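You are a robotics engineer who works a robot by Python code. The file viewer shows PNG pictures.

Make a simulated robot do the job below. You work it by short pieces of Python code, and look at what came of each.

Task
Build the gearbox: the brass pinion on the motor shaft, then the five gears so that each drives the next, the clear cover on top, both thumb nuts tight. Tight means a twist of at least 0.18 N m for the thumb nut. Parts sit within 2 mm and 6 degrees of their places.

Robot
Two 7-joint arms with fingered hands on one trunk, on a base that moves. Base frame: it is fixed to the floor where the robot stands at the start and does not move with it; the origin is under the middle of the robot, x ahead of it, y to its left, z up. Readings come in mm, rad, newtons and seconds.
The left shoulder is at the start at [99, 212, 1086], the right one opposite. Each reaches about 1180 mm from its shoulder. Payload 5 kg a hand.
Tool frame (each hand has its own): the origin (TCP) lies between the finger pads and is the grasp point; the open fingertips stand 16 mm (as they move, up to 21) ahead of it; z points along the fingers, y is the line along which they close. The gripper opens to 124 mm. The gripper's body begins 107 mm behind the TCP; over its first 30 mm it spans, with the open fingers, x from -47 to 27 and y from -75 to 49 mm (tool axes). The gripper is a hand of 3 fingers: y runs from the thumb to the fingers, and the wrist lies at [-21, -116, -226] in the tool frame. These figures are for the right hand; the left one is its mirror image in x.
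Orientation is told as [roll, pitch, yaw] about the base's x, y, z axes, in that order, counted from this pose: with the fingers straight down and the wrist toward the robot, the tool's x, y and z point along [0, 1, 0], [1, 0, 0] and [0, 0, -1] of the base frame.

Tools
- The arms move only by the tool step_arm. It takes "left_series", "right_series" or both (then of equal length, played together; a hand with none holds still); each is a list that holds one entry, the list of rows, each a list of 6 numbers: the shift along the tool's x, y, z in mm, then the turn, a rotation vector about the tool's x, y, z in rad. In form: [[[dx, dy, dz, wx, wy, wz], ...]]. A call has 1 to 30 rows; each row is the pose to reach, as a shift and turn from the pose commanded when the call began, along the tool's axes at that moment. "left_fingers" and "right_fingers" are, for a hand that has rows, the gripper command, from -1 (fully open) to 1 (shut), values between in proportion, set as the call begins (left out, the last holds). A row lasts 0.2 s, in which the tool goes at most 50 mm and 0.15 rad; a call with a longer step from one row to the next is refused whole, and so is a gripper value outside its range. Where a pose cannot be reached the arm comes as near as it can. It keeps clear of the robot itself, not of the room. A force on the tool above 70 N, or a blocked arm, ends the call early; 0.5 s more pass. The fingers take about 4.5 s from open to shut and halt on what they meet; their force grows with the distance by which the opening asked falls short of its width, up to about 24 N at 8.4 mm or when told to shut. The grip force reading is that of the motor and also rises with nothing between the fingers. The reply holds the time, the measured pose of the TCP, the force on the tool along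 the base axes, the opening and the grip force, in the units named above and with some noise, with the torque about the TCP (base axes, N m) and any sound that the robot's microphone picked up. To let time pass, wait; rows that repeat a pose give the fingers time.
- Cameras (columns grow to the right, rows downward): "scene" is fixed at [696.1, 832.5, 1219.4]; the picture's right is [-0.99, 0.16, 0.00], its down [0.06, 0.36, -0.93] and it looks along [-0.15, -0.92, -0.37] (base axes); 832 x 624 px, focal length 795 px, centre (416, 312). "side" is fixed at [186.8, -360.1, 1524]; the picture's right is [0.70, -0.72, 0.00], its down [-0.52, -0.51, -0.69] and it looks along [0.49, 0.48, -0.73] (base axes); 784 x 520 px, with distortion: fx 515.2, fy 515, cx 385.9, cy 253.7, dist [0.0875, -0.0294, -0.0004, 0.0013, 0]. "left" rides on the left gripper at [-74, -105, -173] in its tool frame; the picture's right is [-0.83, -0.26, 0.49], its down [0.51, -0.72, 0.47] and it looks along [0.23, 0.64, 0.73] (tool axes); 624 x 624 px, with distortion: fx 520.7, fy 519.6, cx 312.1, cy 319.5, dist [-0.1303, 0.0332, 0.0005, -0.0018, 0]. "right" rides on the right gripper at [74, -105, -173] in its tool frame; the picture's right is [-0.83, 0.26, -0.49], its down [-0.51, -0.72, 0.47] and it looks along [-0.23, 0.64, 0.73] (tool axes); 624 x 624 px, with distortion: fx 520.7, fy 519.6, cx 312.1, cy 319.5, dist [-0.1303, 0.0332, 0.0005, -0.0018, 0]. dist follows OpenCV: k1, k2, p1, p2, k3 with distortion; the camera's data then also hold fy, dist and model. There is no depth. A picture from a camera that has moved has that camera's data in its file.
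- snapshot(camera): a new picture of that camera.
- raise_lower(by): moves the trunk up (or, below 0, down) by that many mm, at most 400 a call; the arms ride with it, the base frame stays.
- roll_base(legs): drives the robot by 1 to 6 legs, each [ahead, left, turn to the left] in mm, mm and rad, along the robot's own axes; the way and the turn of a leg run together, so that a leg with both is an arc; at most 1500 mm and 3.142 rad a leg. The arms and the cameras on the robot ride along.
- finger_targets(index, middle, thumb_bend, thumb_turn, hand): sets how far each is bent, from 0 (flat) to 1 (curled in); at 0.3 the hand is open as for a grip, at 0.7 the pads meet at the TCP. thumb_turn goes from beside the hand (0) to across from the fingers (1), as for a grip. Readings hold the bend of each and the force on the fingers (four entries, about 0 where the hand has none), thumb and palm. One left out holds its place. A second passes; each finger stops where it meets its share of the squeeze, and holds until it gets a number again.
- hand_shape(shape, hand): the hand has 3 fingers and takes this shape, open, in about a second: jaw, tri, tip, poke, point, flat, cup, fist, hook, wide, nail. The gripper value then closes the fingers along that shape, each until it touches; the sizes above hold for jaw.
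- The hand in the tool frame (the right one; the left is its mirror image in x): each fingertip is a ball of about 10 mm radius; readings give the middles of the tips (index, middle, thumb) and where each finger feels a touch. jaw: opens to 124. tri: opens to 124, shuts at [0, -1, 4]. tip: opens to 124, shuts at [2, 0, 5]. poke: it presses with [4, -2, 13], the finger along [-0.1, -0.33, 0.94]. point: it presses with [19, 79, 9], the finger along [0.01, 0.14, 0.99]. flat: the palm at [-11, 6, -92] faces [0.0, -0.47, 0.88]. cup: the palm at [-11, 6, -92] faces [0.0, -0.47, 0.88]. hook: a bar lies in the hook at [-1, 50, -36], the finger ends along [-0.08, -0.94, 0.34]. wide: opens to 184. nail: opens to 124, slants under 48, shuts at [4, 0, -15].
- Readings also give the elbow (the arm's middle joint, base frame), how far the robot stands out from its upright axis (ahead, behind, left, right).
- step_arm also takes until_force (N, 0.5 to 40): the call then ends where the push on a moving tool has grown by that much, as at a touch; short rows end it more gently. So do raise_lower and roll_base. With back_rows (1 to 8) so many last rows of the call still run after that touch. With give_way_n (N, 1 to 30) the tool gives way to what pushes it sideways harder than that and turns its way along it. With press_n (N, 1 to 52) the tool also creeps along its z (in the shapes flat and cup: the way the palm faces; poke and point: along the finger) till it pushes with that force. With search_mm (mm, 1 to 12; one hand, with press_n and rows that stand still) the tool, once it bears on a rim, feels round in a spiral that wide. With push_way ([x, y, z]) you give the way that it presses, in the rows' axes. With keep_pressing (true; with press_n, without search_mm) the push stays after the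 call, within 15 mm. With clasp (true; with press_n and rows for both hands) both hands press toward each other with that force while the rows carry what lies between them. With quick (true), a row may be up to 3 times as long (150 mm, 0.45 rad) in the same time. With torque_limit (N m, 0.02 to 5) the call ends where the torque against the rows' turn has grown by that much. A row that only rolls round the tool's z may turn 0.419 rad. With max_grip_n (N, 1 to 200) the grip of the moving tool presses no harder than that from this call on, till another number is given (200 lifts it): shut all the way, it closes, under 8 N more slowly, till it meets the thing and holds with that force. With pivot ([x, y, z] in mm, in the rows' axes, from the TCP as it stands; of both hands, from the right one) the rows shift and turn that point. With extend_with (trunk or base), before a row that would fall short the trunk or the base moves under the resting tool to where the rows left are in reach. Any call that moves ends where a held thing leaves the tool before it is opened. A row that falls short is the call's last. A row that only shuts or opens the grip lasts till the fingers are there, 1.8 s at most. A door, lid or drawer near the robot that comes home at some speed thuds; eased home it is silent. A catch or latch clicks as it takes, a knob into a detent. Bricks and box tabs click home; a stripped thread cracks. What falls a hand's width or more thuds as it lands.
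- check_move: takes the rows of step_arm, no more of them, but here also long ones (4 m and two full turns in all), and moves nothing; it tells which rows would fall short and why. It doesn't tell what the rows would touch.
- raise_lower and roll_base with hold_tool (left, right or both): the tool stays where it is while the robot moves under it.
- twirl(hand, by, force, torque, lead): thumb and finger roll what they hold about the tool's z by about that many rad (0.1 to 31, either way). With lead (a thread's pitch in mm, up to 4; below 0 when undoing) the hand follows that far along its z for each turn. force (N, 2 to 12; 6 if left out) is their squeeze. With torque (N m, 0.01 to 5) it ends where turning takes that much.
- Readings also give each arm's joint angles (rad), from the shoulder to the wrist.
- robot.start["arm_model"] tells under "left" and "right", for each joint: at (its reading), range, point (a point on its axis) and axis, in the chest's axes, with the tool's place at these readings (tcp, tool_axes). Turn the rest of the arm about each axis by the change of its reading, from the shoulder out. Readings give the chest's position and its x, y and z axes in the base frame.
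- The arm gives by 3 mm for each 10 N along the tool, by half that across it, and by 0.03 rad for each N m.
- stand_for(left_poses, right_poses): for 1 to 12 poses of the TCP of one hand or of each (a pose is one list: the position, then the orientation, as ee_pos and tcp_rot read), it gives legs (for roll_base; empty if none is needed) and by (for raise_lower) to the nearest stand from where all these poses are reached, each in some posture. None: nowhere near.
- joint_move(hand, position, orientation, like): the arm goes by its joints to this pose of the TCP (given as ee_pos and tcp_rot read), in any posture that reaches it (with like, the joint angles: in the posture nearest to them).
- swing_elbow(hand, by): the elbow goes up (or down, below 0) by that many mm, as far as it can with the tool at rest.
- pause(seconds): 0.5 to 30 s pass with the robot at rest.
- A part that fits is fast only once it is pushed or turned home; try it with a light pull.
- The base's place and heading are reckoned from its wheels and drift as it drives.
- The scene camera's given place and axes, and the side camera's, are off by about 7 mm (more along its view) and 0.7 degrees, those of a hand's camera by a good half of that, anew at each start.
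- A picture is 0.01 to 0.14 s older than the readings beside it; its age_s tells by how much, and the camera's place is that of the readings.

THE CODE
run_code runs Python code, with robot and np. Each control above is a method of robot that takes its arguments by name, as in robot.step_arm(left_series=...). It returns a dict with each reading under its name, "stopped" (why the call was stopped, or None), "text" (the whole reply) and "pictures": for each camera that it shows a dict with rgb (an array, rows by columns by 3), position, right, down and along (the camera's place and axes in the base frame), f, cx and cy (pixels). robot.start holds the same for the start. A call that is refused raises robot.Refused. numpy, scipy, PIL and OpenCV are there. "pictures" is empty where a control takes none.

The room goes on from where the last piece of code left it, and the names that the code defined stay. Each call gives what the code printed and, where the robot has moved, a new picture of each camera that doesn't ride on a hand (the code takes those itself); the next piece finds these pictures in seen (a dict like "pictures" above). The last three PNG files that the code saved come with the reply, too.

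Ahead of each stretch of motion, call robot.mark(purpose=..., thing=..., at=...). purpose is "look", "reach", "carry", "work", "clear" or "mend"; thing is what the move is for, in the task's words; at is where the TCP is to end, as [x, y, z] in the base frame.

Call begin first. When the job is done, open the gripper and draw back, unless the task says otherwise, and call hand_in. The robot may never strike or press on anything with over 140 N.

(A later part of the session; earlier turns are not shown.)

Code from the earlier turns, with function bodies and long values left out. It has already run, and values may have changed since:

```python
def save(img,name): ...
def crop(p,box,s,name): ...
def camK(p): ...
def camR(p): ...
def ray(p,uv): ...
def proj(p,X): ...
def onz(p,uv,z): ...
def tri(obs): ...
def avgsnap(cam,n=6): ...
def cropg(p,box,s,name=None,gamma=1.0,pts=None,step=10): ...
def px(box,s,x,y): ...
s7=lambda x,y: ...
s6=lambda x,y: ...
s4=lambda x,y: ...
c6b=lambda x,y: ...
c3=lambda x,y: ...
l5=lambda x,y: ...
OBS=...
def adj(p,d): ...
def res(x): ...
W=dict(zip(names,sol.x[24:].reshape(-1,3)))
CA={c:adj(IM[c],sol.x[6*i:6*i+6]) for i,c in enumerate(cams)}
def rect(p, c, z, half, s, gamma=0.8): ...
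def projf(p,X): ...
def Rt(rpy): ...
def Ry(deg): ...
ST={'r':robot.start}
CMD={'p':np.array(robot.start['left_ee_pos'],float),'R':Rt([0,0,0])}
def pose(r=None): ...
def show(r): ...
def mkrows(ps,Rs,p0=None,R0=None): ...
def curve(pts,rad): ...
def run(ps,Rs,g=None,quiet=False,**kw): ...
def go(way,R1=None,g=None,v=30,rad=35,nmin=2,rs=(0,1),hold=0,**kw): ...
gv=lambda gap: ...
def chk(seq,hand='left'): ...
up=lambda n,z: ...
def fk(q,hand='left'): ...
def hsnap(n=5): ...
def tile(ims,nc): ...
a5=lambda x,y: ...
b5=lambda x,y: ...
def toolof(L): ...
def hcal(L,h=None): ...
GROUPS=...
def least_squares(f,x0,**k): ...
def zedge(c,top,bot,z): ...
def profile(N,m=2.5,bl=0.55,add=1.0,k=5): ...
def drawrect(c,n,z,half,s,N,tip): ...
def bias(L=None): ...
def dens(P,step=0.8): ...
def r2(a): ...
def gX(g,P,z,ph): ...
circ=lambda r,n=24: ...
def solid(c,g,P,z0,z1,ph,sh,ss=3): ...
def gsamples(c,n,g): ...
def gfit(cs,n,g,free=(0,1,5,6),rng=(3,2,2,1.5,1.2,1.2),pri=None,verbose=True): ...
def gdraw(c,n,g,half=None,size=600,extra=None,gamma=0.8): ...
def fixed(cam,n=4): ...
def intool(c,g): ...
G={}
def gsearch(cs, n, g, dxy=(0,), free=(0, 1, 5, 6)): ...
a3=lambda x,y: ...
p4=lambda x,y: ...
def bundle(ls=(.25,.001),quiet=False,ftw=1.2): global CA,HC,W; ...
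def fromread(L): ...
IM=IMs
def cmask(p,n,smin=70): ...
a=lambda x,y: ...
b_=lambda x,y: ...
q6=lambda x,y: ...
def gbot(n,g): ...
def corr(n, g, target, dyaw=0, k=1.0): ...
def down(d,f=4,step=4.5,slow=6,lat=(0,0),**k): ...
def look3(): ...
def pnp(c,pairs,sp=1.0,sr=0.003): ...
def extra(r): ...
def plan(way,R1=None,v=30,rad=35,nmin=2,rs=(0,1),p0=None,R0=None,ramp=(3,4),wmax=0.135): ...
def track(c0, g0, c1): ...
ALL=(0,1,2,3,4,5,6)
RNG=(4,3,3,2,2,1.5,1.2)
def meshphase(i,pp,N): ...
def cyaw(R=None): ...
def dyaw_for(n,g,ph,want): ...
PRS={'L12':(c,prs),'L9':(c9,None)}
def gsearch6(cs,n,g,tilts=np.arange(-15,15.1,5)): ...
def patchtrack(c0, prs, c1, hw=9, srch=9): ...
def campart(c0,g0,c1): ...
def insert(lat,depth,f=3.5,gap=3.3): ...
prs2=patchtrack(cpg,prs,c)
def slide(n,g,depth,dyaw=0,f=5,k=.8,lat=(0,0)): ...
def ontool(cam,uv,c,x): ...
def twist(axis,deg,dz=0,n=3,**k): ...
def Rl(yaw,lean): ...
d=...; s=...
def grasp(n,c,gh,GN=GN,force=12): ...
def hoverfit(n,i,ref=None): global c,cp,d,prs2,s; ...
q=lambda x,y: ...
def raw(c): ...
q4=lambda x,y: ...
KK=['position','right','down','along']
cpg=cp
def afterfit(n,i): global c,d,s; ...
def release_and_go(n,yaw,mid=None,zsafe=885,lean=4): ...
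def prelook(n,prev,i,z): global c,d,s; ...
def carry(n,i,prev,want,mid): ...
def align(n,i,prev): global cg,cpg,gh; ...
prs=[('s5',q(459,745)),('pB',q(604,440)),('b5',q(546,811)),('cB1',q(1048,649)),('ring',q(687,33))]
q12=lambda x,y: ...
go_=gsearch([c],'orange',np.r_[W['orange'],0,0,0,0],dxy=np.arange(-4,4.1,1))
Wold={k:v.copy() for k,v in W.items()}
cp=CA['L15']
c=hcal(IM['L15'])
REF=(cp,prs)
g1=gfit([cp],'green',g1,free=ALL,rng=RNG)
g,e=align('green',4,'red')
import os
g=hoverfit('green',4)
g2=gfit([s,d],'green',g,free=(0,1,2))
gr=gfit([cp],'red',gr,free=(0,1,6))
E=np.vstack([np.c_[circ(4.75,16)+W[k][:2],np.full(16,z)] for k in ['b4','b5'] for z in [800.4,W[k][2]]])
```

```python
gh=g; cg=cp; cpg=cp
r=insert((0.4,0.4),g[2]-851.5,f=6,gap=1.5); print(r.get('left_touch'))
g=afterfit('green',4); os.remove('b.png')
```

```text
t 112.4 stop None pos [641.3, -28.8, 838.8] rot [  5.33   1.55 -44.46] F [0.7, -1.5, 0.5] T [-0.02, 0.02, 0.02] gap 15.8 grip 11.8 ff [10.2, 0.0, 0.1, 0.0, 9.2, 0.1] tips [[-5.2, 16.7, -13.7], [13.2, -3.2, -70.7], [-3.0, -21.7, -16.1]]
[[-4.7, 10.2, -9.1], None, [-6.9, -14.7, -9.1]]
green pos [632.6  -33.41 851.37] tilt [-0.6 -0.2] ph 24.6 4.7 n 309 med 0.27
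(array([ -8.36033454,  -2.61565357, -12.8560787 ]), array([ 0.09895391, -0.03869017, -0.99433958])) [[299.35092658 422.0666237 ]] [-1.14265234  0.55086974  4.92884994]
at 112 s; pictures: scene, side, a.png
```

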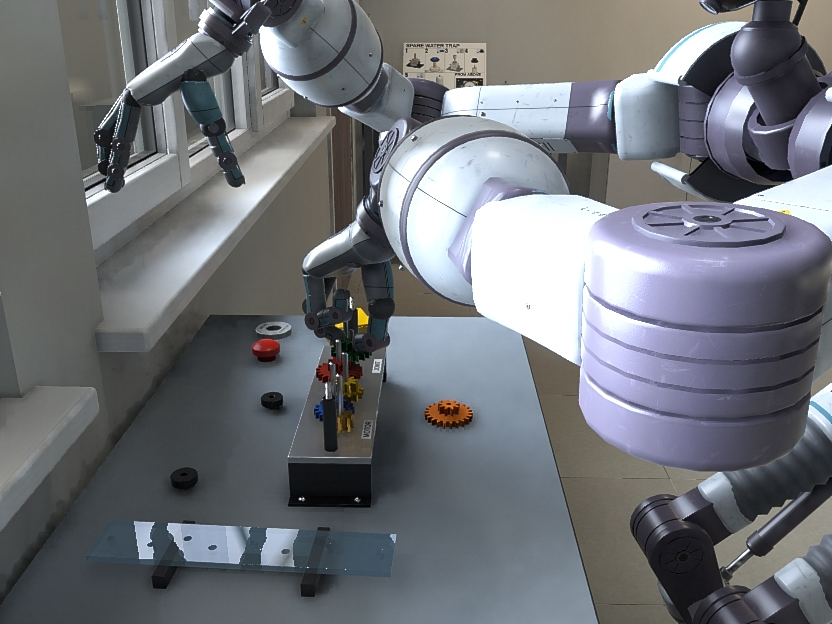

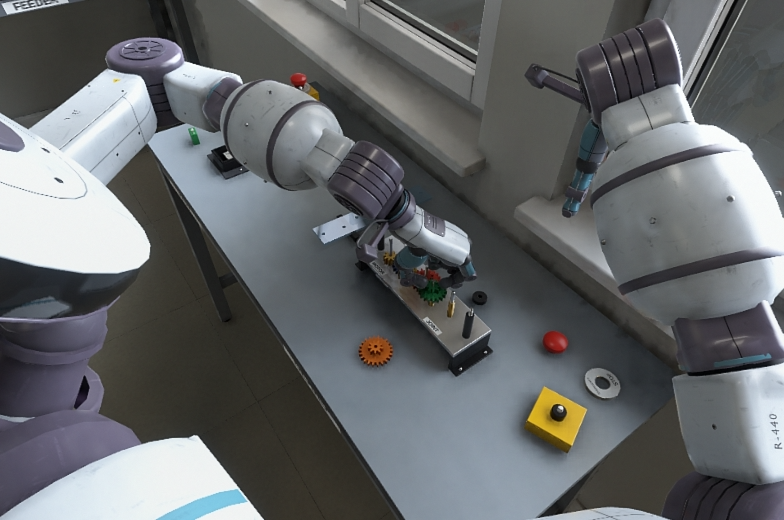

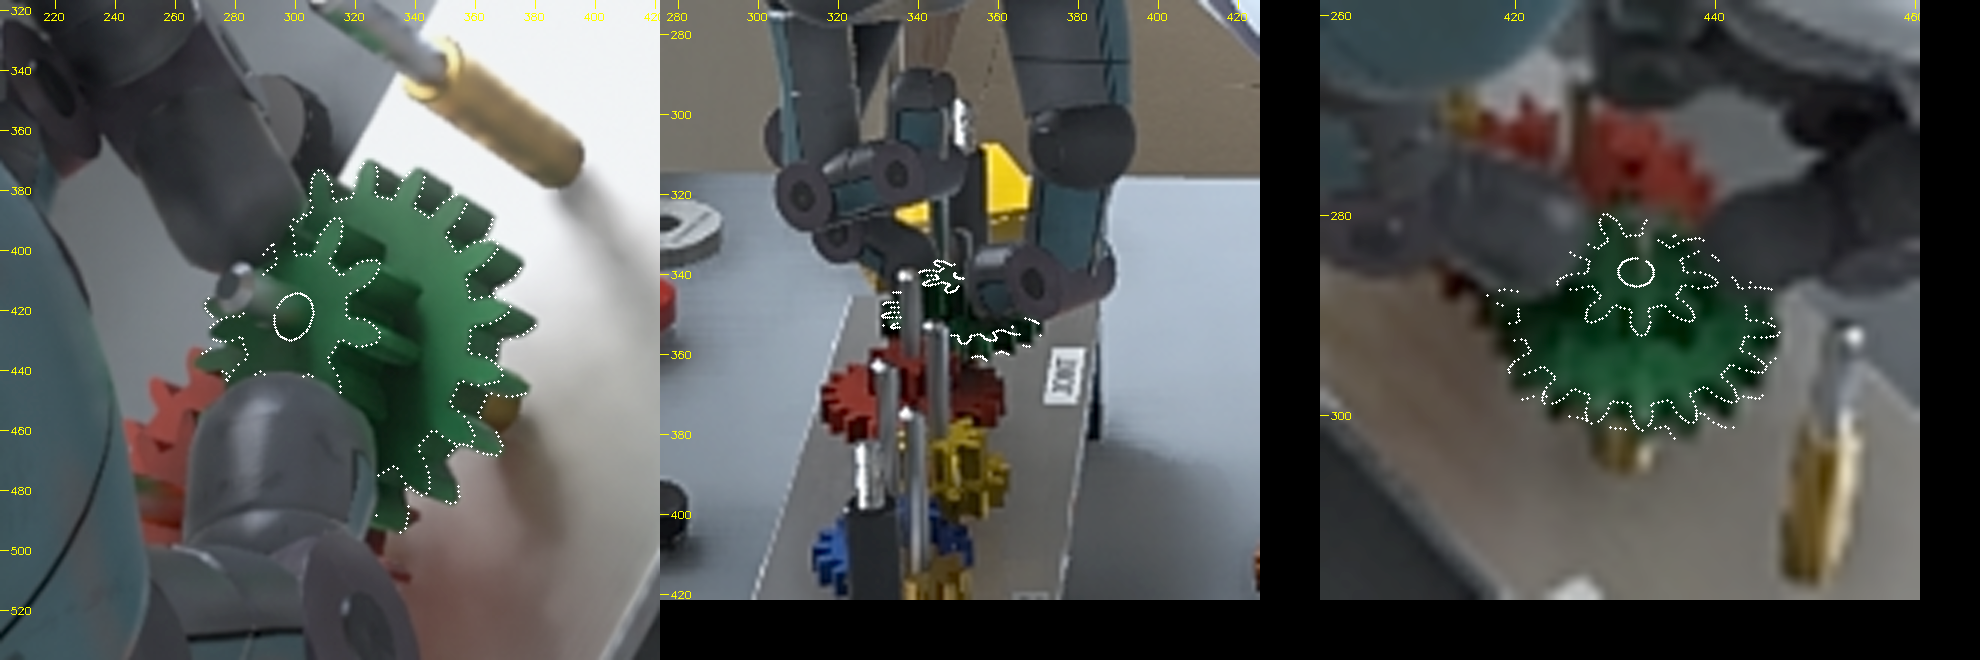

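```python
G['green']=g; SB=np.array([-0.1,0,0])
r=release_and_go('orange',-48.6,mid=[555,-12,878],zsafe=874,lean=4.5)
if r:
    gh=prelook('orange','green',4,848.5); os.rename('a.png','c.png')
    cg,gh,ok=grasp('orange',c,gh); r=ST['r']
    if ok and r['left_finger forces'][0]<5:
        r=run([CMD['p']]*2,[CMD['R']]*2,g=1); print(r.get('left_touch'))
        cg=hcal(hsnap(4)); gh=gsearch([cg],'orange',gh,dxy=(-1,0,1),free=ALL); print(intool(cg,gh),projf(cg,gh[:3]))
    if ok and r['left_finger forces'][0]>5 and r['left_finger_gap']<18.5 and np.linalg.norm(projf(cg,gh[:3])[0]-[298,420.7])<3:
        r=carry('orange',5,'green',-42,(560,-40))
        if r: g=hoverfit('orange',5,(REF[0],[x for x in REF[1] if x[0] not in ('s5','b5')]))
```

```text
13 every row is in reach
left fingertips at the last pose, as now bent (base frame): [[533.0, -24.0, 785.0], [531.0, 0.0, 842.0], [510.0, 6.0, 787.0]]
t 116.2 stop None pos [525.5, -7.0, 769.7] rot [  4.41   0.52 -48.3 ] F [0.0, 0.5, -0.2] T [0.0, -0.01, 0.01] gap 29.6 grip 0.1 ff [0.0, 0.0, 0.0, 0.0, 0.0, 0.1] tips [[-4.0, 24.7, -14.2], [12.6, -4.2, -56.6], [-3.3, -25.3, -15.8]]
orange pos [518.32 -11.64 769.63] tilt [0. 0.] ph 20.7 2.6 n 615 med 0.27
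orange pos [518.03 -11.59 770.03] tilt [0. 0.] ph 20.7 2.6 n 623 med 0.27
(array([-9.39866614, -0.7448064 ,  1.2427066 ]), array([ 0.07597851, -0.00975974, -0.99706169]))
green pos [633.73 -34.19 848.42] tilt [0. 0.] ph 26.0 5.0 n 763 med 0.35
orange pos [517.95 -11.72 768.39] tilt [0. 0.] ph 20.7 2.8 n 557 med 0.25
before closing [ -7.99885748  -2.14343005 -13.80640872] None [-1.1, -0.2, -0.1] None
t 119.3 stop None pos [524.4, -6.4, 756.1] rot [  4.24   0.52 -48.47] F [0.0, -0.3, 1.3] T [0.03, 0.03, -0.02] gap 16.8 grip 11.6 ff [9.5, 0.0, 0.0, 0.0, 9.5, 0.0] tips [[-5.2, 17.0, -13.2], [12.0, -3.8, -65.2], [-2.4, -21.0, -16.8]]
[[-4.2, 10.9, -10.9], None, [-6.9, -13.8, -9.3]] None
orange pos [517.15 -11.5  770.3 ] tilt [-0.5 -0.3] ph 19.3 1.7 n 495 med 0.24
(array([ -8.12453353,  -1.87395469, -13.61575047]), array([ 0.07838602, -0.01730985, -0.99677279])) [[297.34518408 420.04606378]]
10.225496536993848 8.496808391718293 -40.103191608281705
14 every row is in reach
left fingertips at the last pose, as now bent (base frame): [[655.0, -82.0, 887.0], [648.0, -59.0, 940.0], [627.0, -56.0, 891.0]]
t 122.4 stop None pos [646.6, -66.2, 874.6] rot [  4.41   0.92 -40.05] F [-1.1, -0.2, -0.7] T [-0.02, 0.0, 0.01] gap 14.8 grip 12.1 ff [10.6, 0.0, 0.0, 0.1, 10.1, 0.0] tips [[-5.5, 17.0, -14.2], [11.7, -4.0, -71.5], [-3.4, -20.7, -16.3]]
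[[-5.1, 11.0, -8.2], None, [-7.9, -14.9, -7.9]]
tracked ['pB', 'ring', 'j0', 'j1', 'j3']
pnp [-1.18  0.07  1.74] [ 1.9 -4.1  0.1] [ 0.  -1.5 -0.7 -0.5  0.4  8.2 -0.4 -3.2  0.4 -2.9]
orange pos [637.15 -71.02 887.69] tilt [-0.9  0.5] ph 26.9 8.9 n 509 med 0.29
orange pos [637.82 -71.08 886.96] tilt [-0.7  0.3] ph 26.7 8.8 n 1292 med 0.35
(array([ -7.95466464,  -2.40093186, -14.42408334]), array([ 0.09031998, -0.02124188, -0.99568624])) [[299.0207292 420.9545988]] off [0.03 1.51 4.45] [-0.74  1.51  5.26]
at 122 s; pictures: scene, side, a.png, b.png
```

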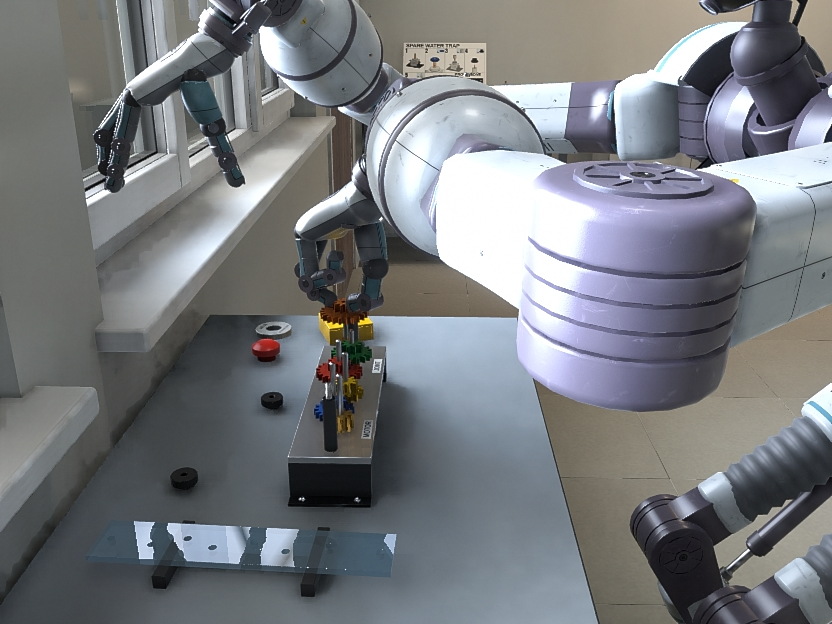

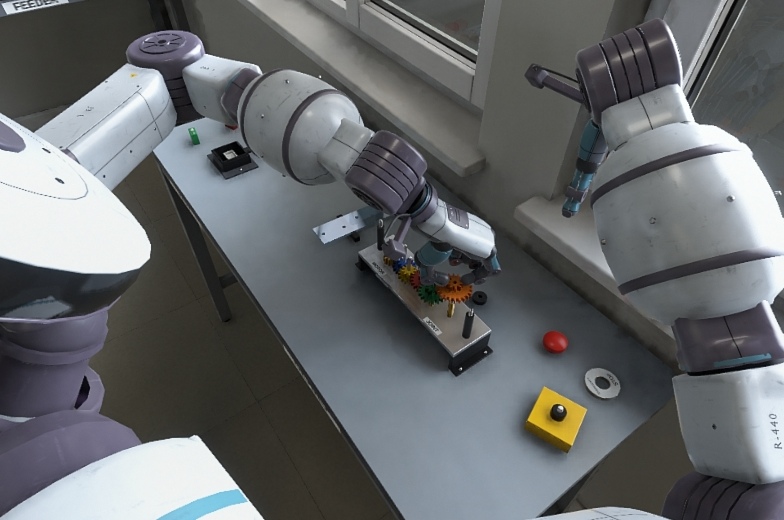

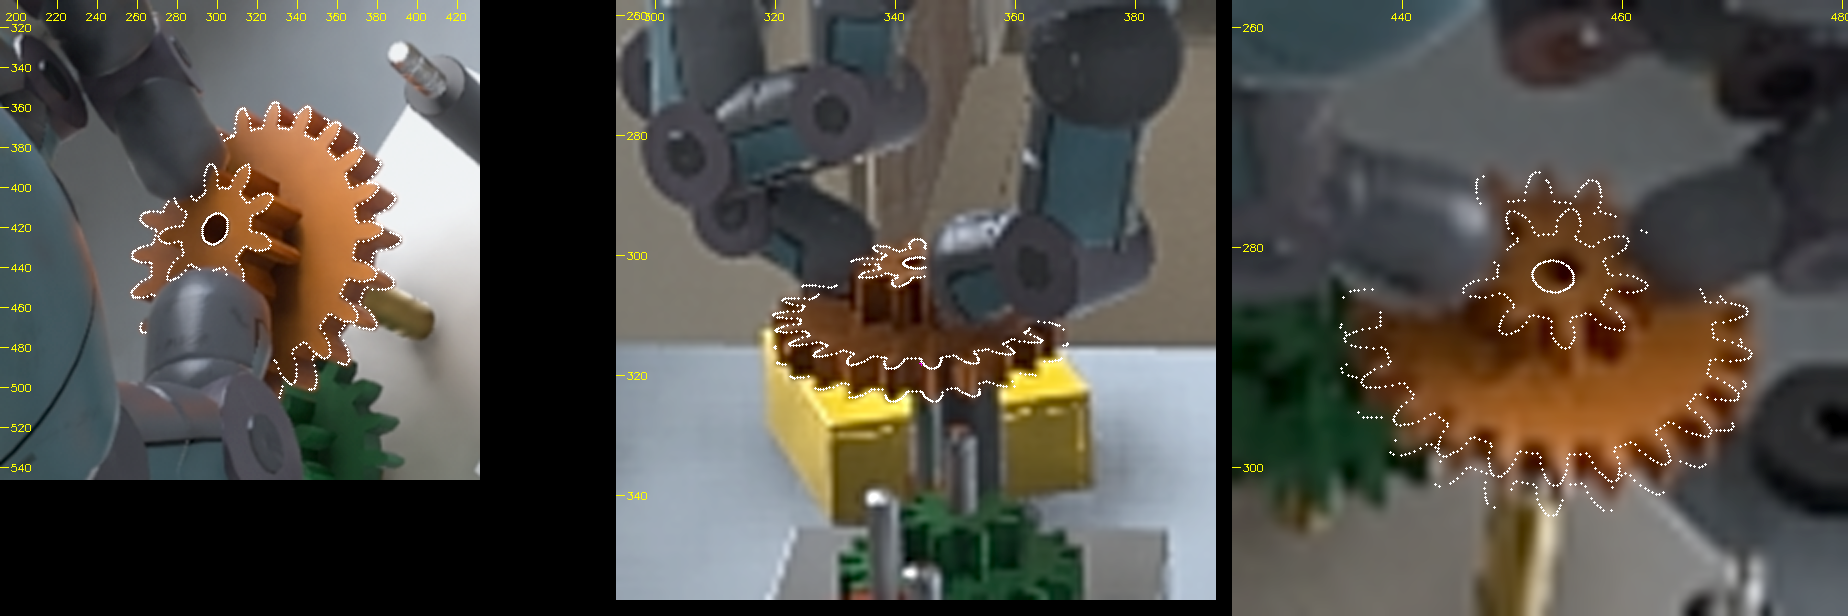

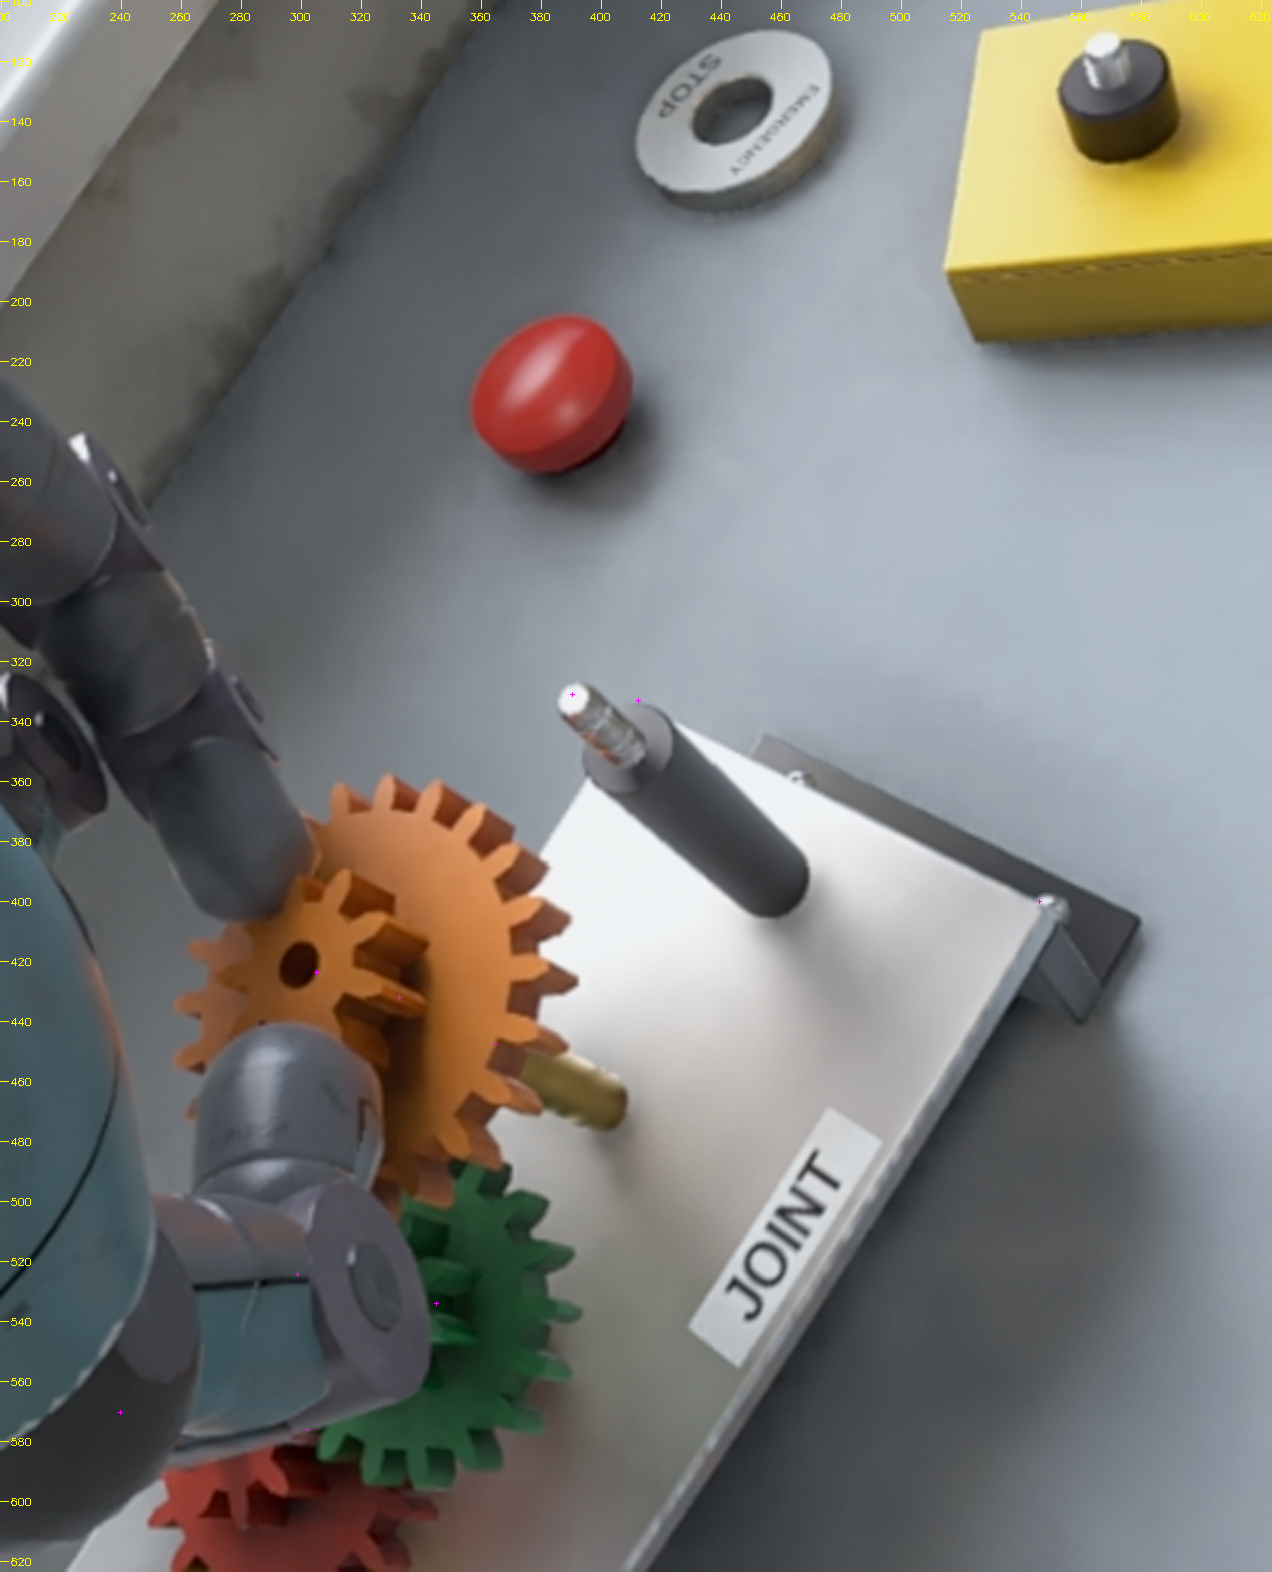

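```python
prs=[('pB',q(573,699)),('tB',q(628,748)),('ring',q(732,110)),('j0',q(830,1107)),('j1',q(882,1141)),('j2',q(738,1368)),('j3',q(688,1328))]
cp=pnp(c,prs); REF=(cp,prs); PRS['L16']=(c,prs)
g1=gsearch([cp],'orange',g,dxy=(-1.5,-.7,0,.7),free=ALL); g1=gfit([cp],'orange',g1,free=ALL,rng=RNG); g=gfit([cp,s,d],'orange',g1,free=ALL); g2=gfit([s,d],'orange',g,free=(0,1,2))
for h in [g1,g,g2]: print((gbot('orange',h)-W['s5']).round(2))
gg=gfit([cp],'green',np.r_[W['s4'][:2],848.5,0,0,G['green'][5:]],free=(0,1,6)); print(gg[:2]-W['s4'][:2]); gg[5]+=gg[6]-G['green'][6]; G['green']=gg
E=np.vstack([np.c_[circ(4.75,16)+W['b5'][:2],np.full(16,800.5)],np.c_[circ(7.3,16)+W['pB'][:2],np.full(16,800.5)]])
cropg(cp,(360,320,490,490),6,'b.png',0.9,pts=projf(cp,E)); os.remove('a.png')
```

```text
pnp [ 0.33 -0.24  0.52] [-1.3 -2.4 -0.4] [-0.1 -0.4  0.1  0.4 -0.1 -0.1 -0.   0.3  0.   0.1 -0.1 -0.1  0.  -0.3]
orange pos [638.39 -71.87 886.27] tilt [-1.   0.6] ph 26.8 8.9 n 511 med 0.3
orange pos [638.34 -71.87 886.33] tilt [-1.   0.6] ph 26.8 8.9 n 516 med 0.3
orange pos [638.1  -71.89 886.74] tilt [-0.7  0.7] ph 26.7 9.0 n 1313 med 0.35
orange pos [639.36 -70.93 887.24] tilt [-0.7  0.7] ph 26.7 9.0 n 877 med 0.26
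[0.48 0.6  3.82]
[0.21 0.68 4.23]
[1.47 1.64 4.73]
green pos [633.49 -34.29 848.5 ] tilt [0. 0.] ph 24.6 5.7 n 193 med 0.22
[-0.33962739 -0.10522099]
at 122 s; pictures: b.png
```

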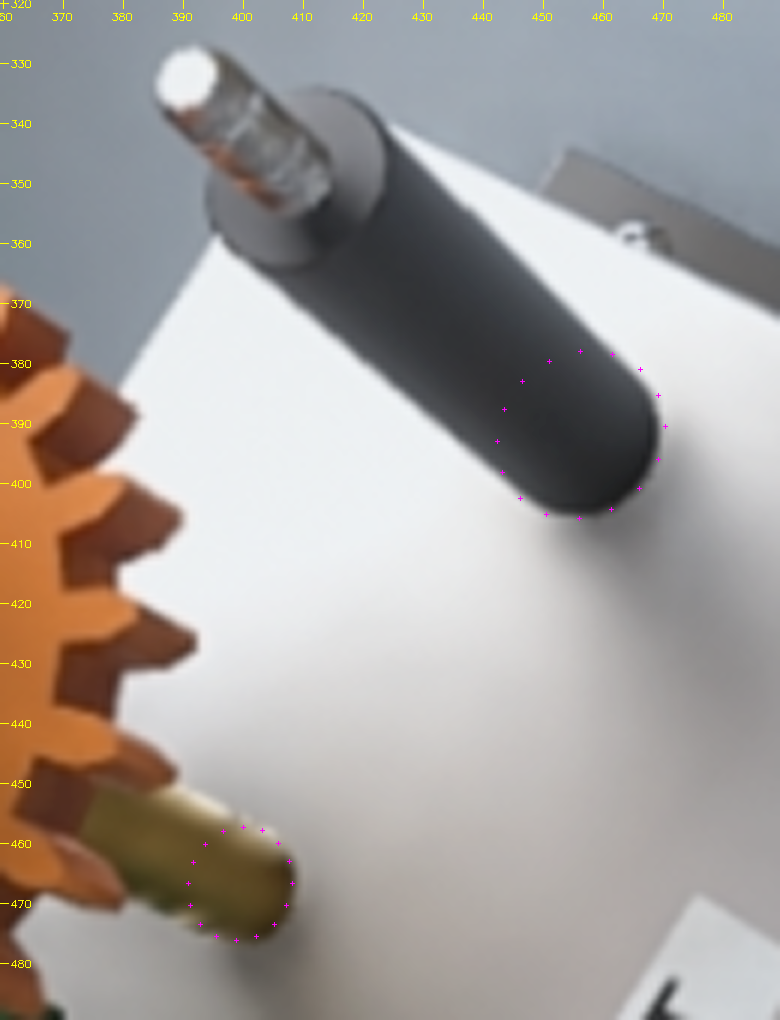

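```python
g=g1.copy(); g[2]=886.7
g,e=align('orange',5,'green'); g2=gfit([s,d],'orange',g,free=(0,1,2)); e2=W['s5']+[0.4,0.7,0]-gbot('orange',g2); print(e,e2); e=.7*e+.3*e2
if np.linalg.norm(e[:2])<0.9 and np.abs(g[3:5]).max()<0.02 and len(prs2)>=4:
    r=insert(e[:2]*.9,g[2]-859.5,f=6,gap=-e[2]); print(r.get('left_touch'))
    g=afterfit('orange',5)
os.remove('b.png')
```

```text
dyaw 0.9642839648328447
t 123.3 stop None pos [646.1, -67.8, 873.4] rot [  5.61   1.15 -38.79] F [-0.3, -1.1, -0.8] T [0.02, 0.02, -0.01] gap 14.8 grip 12.4 ff [10.5, 0.0, 0.1, 0.1, 10.1, 0.0] tips [[-5.5, 17.0, -14.2], [11.7, -4.0, -71.5], [-3.4, -20.7, -16.3]]
tracked ['pB', 'tB', 'ring', 'j0', 'j1', 'j2', 'j3']
pnp [-0.09 -0.26  0.24] [-1.7 -2.4  1.6] [-0.2 -0.4  0.3  0.4 -0.3 -0.1  0.1  0.4  0.1 -0.  -0.1 -0.1 -0.1 -0.2]
orange pos [638.36 -73.08 885.84] tilt [ 0.  -0.3] ph 28.0 10.0 n 508 med 0.3
orange pos [638.24 -72.99 886.02] tilt [-0.2 -0. ] ph 27.9 10.0 n 1350 med 0.3
(array([ -8.37388966,  -1.99627973, -13.6452215 ]), array([ 0.10372981, -0.02234949, -0.99435438])) [[298.84889205 421.35860515]] off [ 0.58 -0.25  3.51] [ 0.8  -0.26  3.31]
orange pos [638.45 -72.08 886.3 ] tilt [-0.2 -0. ] ph 27.9 10.0 n 912 med 0.26
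[-0.67963768  0.25270091 -3.51155798] [-0.38582755  0.03843781 -3.79095875]
t 126.3 stop None pos [645.0, -66.4, 845.7] rot [  5.61   1.26 -38.79] F [-0.8, -1.1, -0.8] T [-0.03, 0.01, -0.01] gap 14.6 grip 11.5 ff [10.9, 0.0, 0.0, 0.0, 10.1, 0.1] tips [[-5.1, 16.9, -14.1], [12.0, -2.5, -71.0], [-3.4, -20.7, -16.3]]
[[-5.2, 10.7, -9.0], None, [-7.4, -14.2, -9.3]]
orange pos [636.81 -71.08 859.16] tilt [-1.9 -0.5] ph 30.2 12.2 n 454 med 0.31
(array([ -8.6497931 ,  -2.39787261, -12.79694779]), array([ 0.11958143, -0.05012364, -0.99155832])) [[299.92293737 421.23663576]] [-0.70493911  1.10000857  3.80557848]
at 126 s; pictures: scene, side, a.png
```

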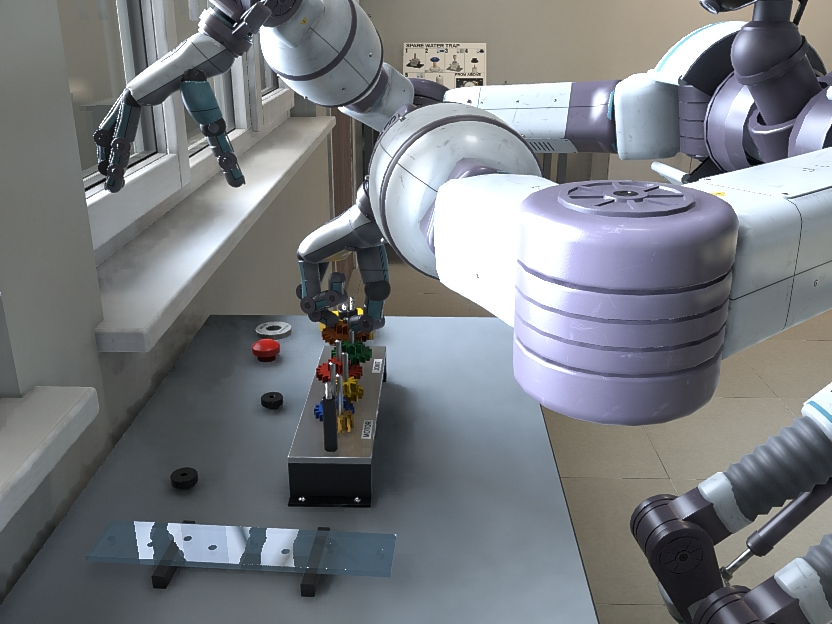

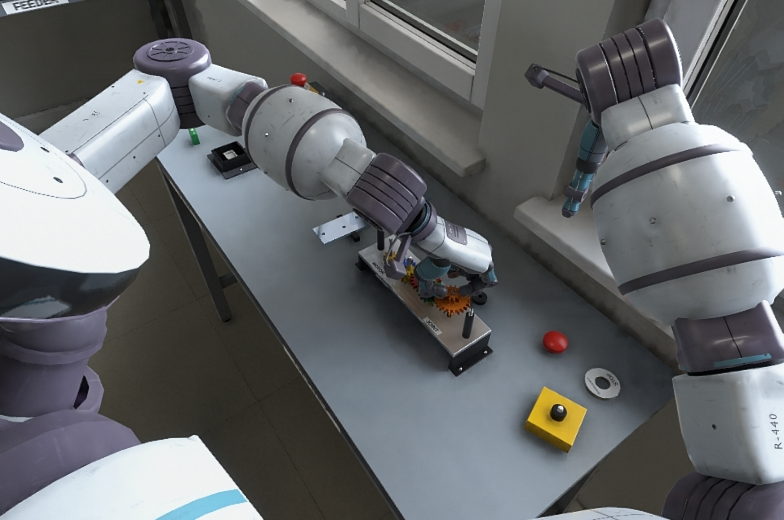

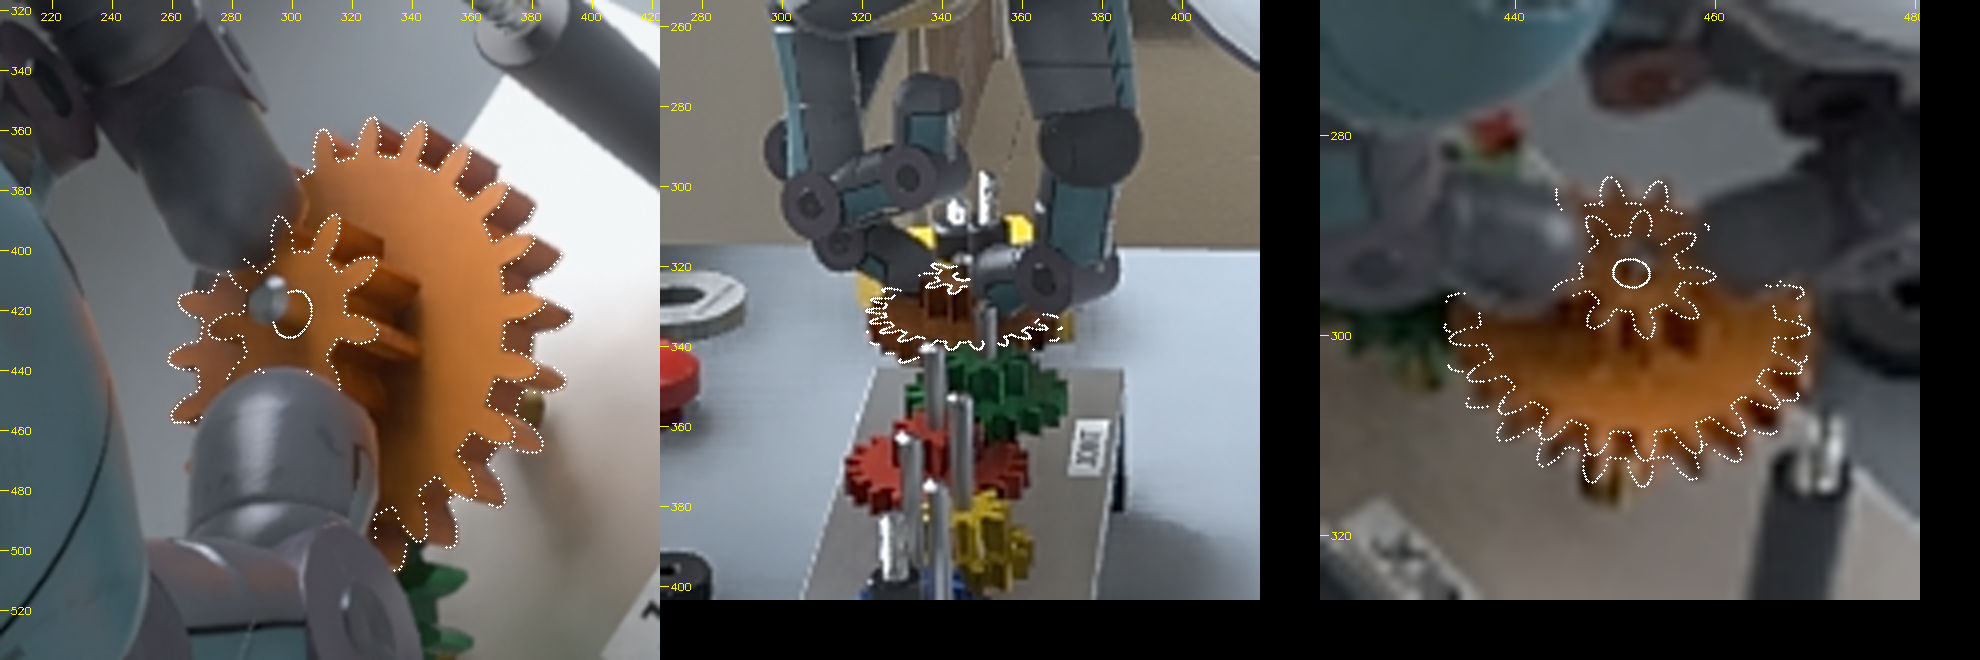

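```python
G['orange']=g
KC=np.mean([W['k%d'%i] for i in (1,2,3,4)],0); dv=W['hA']-W['hB']; ca=np.degrees(np.arctan2(dv[1],dv[0])); print(KC,ca,np.linalg.norm(dv),np.linalg.norm(W['pA']-W['pB']),(W['hA']+W['hB'])/2,np.linalg.norm(W['k1']-W['k2']),np.linalg.norm(W['k1']-W['k4']))
yaw=ca-90; Rg=Ry(yaw); tgt=KC-Rg@np.array([1.7,0,0]); tgt[2]=825; p=CMD['p']
pre=[p+[0,0,z] for z in [0.5,1.5,4]]
ps,Rs=plan([np.r_[p[:2],876],np.r_[p[:2]+[5,10],900],np.array([735,160,895.]),tgt],Rg,v=38,rad=45,rs=(.08,.95),p0=pre[-1],ramp=(2.5,4)); ps=pre+ps; Rs=[CMD['R']]*3+Rs
t=robot.check_move(left_series=[mkrows(ps,Rs)])['text']; print(len(ps),t)
if t.startswith('every'):
    robot.mark(purpose='reach',thing='clear cover',at=[float(tgt[0]),float(tgt[1]),772.])
    r=run(ps,Rs,gv(32))
    r=robot.hand_shape(shape='jaw',hand='left'); ST['r']=r; show(r)
    c,s,d=look3(); L17=c
    cropg(c,(0,0,624,624),2,'a.png',0.8,pts=projf(c,np.array([W[n] for n in W if n[0] in 'khpsc' or n[:3]=='nut'])),step=20)
    cropg(d,(360,200,500,345),7,'b.png',0.8)
```

```text
[753.1651382  228.39774432 770.98034944] -13.366058355571022 245.71229130054851 246.7108402755906 [753.1975504  228.5953982  770.98337357] 51.77576691758145 269.3222449606632
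19 every row is in reach
left fingertips at the last pose, as now bent (base frame): [[743.0, 213.0, 839.0], [764.0, 229.0, 896.0], [753.0, 250.0, 841.0]]
t 131.3 stop None pos [751.4, 230.1, 825.0] rot [  -0.34   -0.23 -103.19] F [-0.5, 0.3, 0.6] T [0.0, 0.01, 0.02] gap 32.7 grip 0.1 ff [0.0, 0.0, 0.0, 0.1, 0.0, 0.0] tips [[-3.9, 26.6, -15.6], [13.3, -4.4, -56.7], [-2.0, -26.5, -15.7]]
t 132.2 stop None pos [751.4, 229.8, 825.4] rot [-2.3000e-01 -6.0000e-02 -1.0302e+02] F [0.8, 0.1, 0.2] T [0.01, 0.01, -0.02] gap 114.6 grip 0.0 ff [0.0, 0.1, 0.1, 0.0, 0.0, 0.0] tips [[-8.4, 69.0, 4.5], [14.8, 64.6, 4.9], [-1.5, -70.5, 3.0]]
at 132 s; pictures: scene, side, a.png, b.png
```

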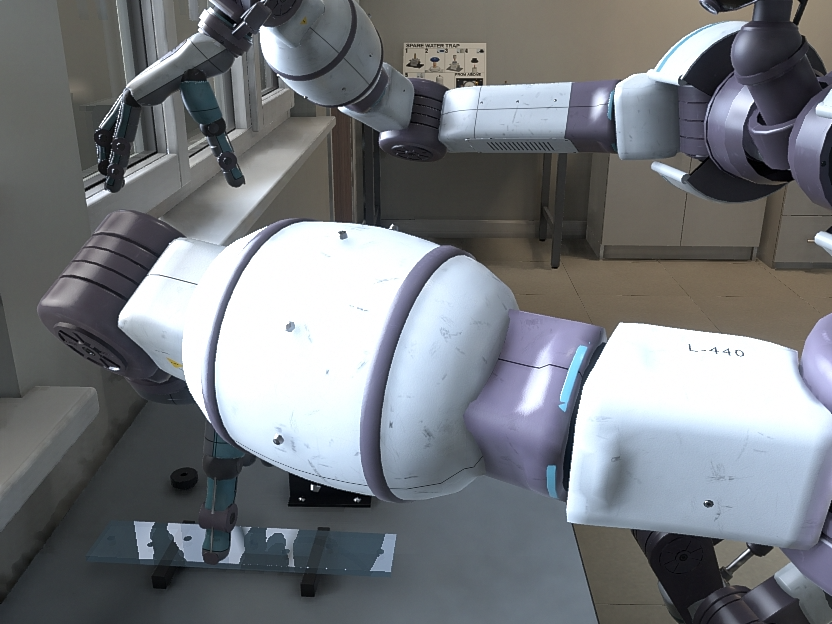

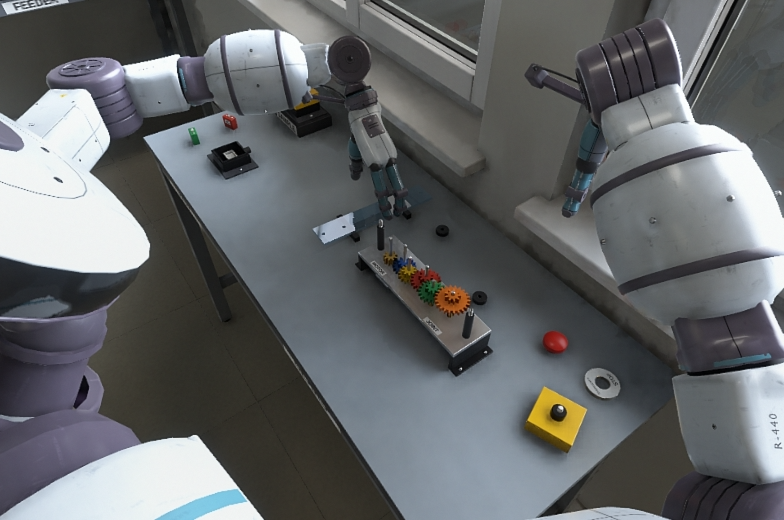

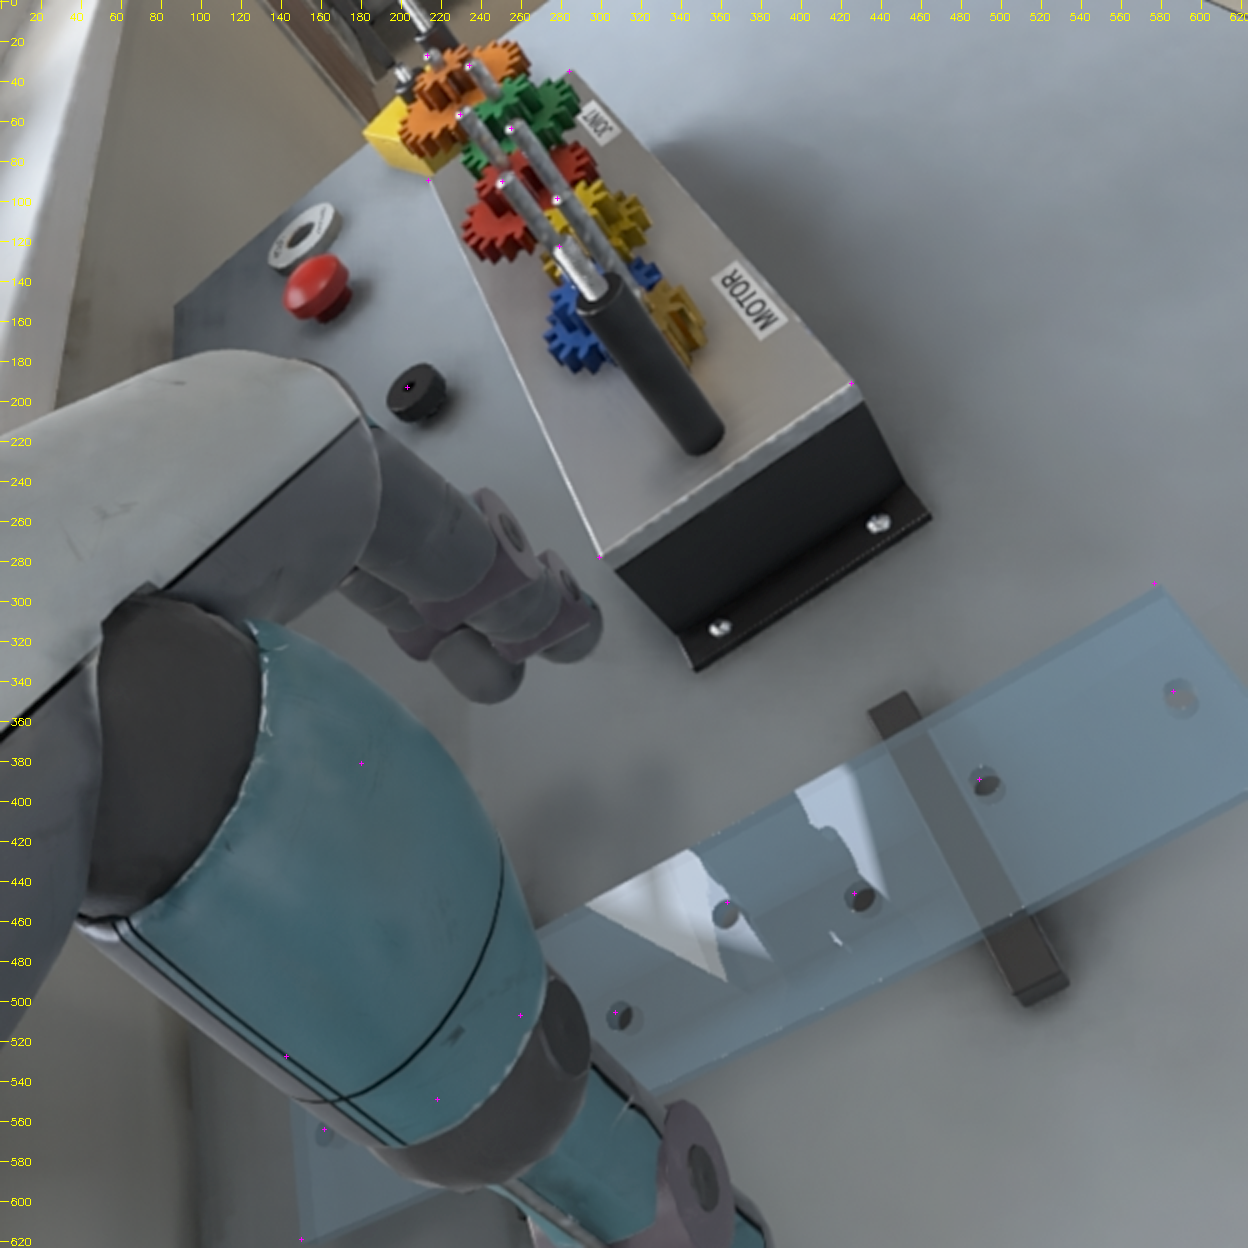

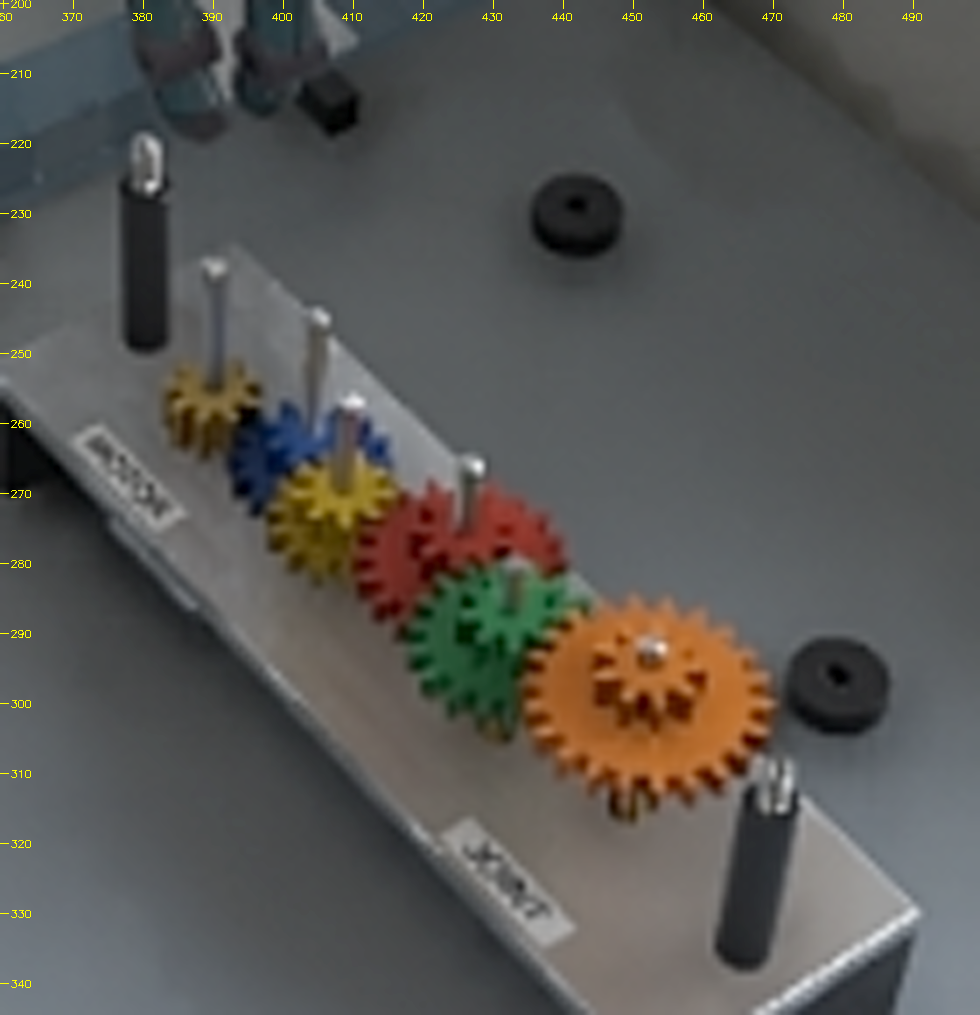

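```python
cropg(c,(385,280,624,510),6,'a.png',0.9)
cropg(c,(190,0,440,290),5,'b.png',0.8)
save(tile([cropg(c,(285,410,400,550),6,None,0.9),cropg(c,(135,540,215,624),6,None,0.7)],2),'c.png')
```

```text
at 132 s; pictures: a.png, b.png, c.png
```

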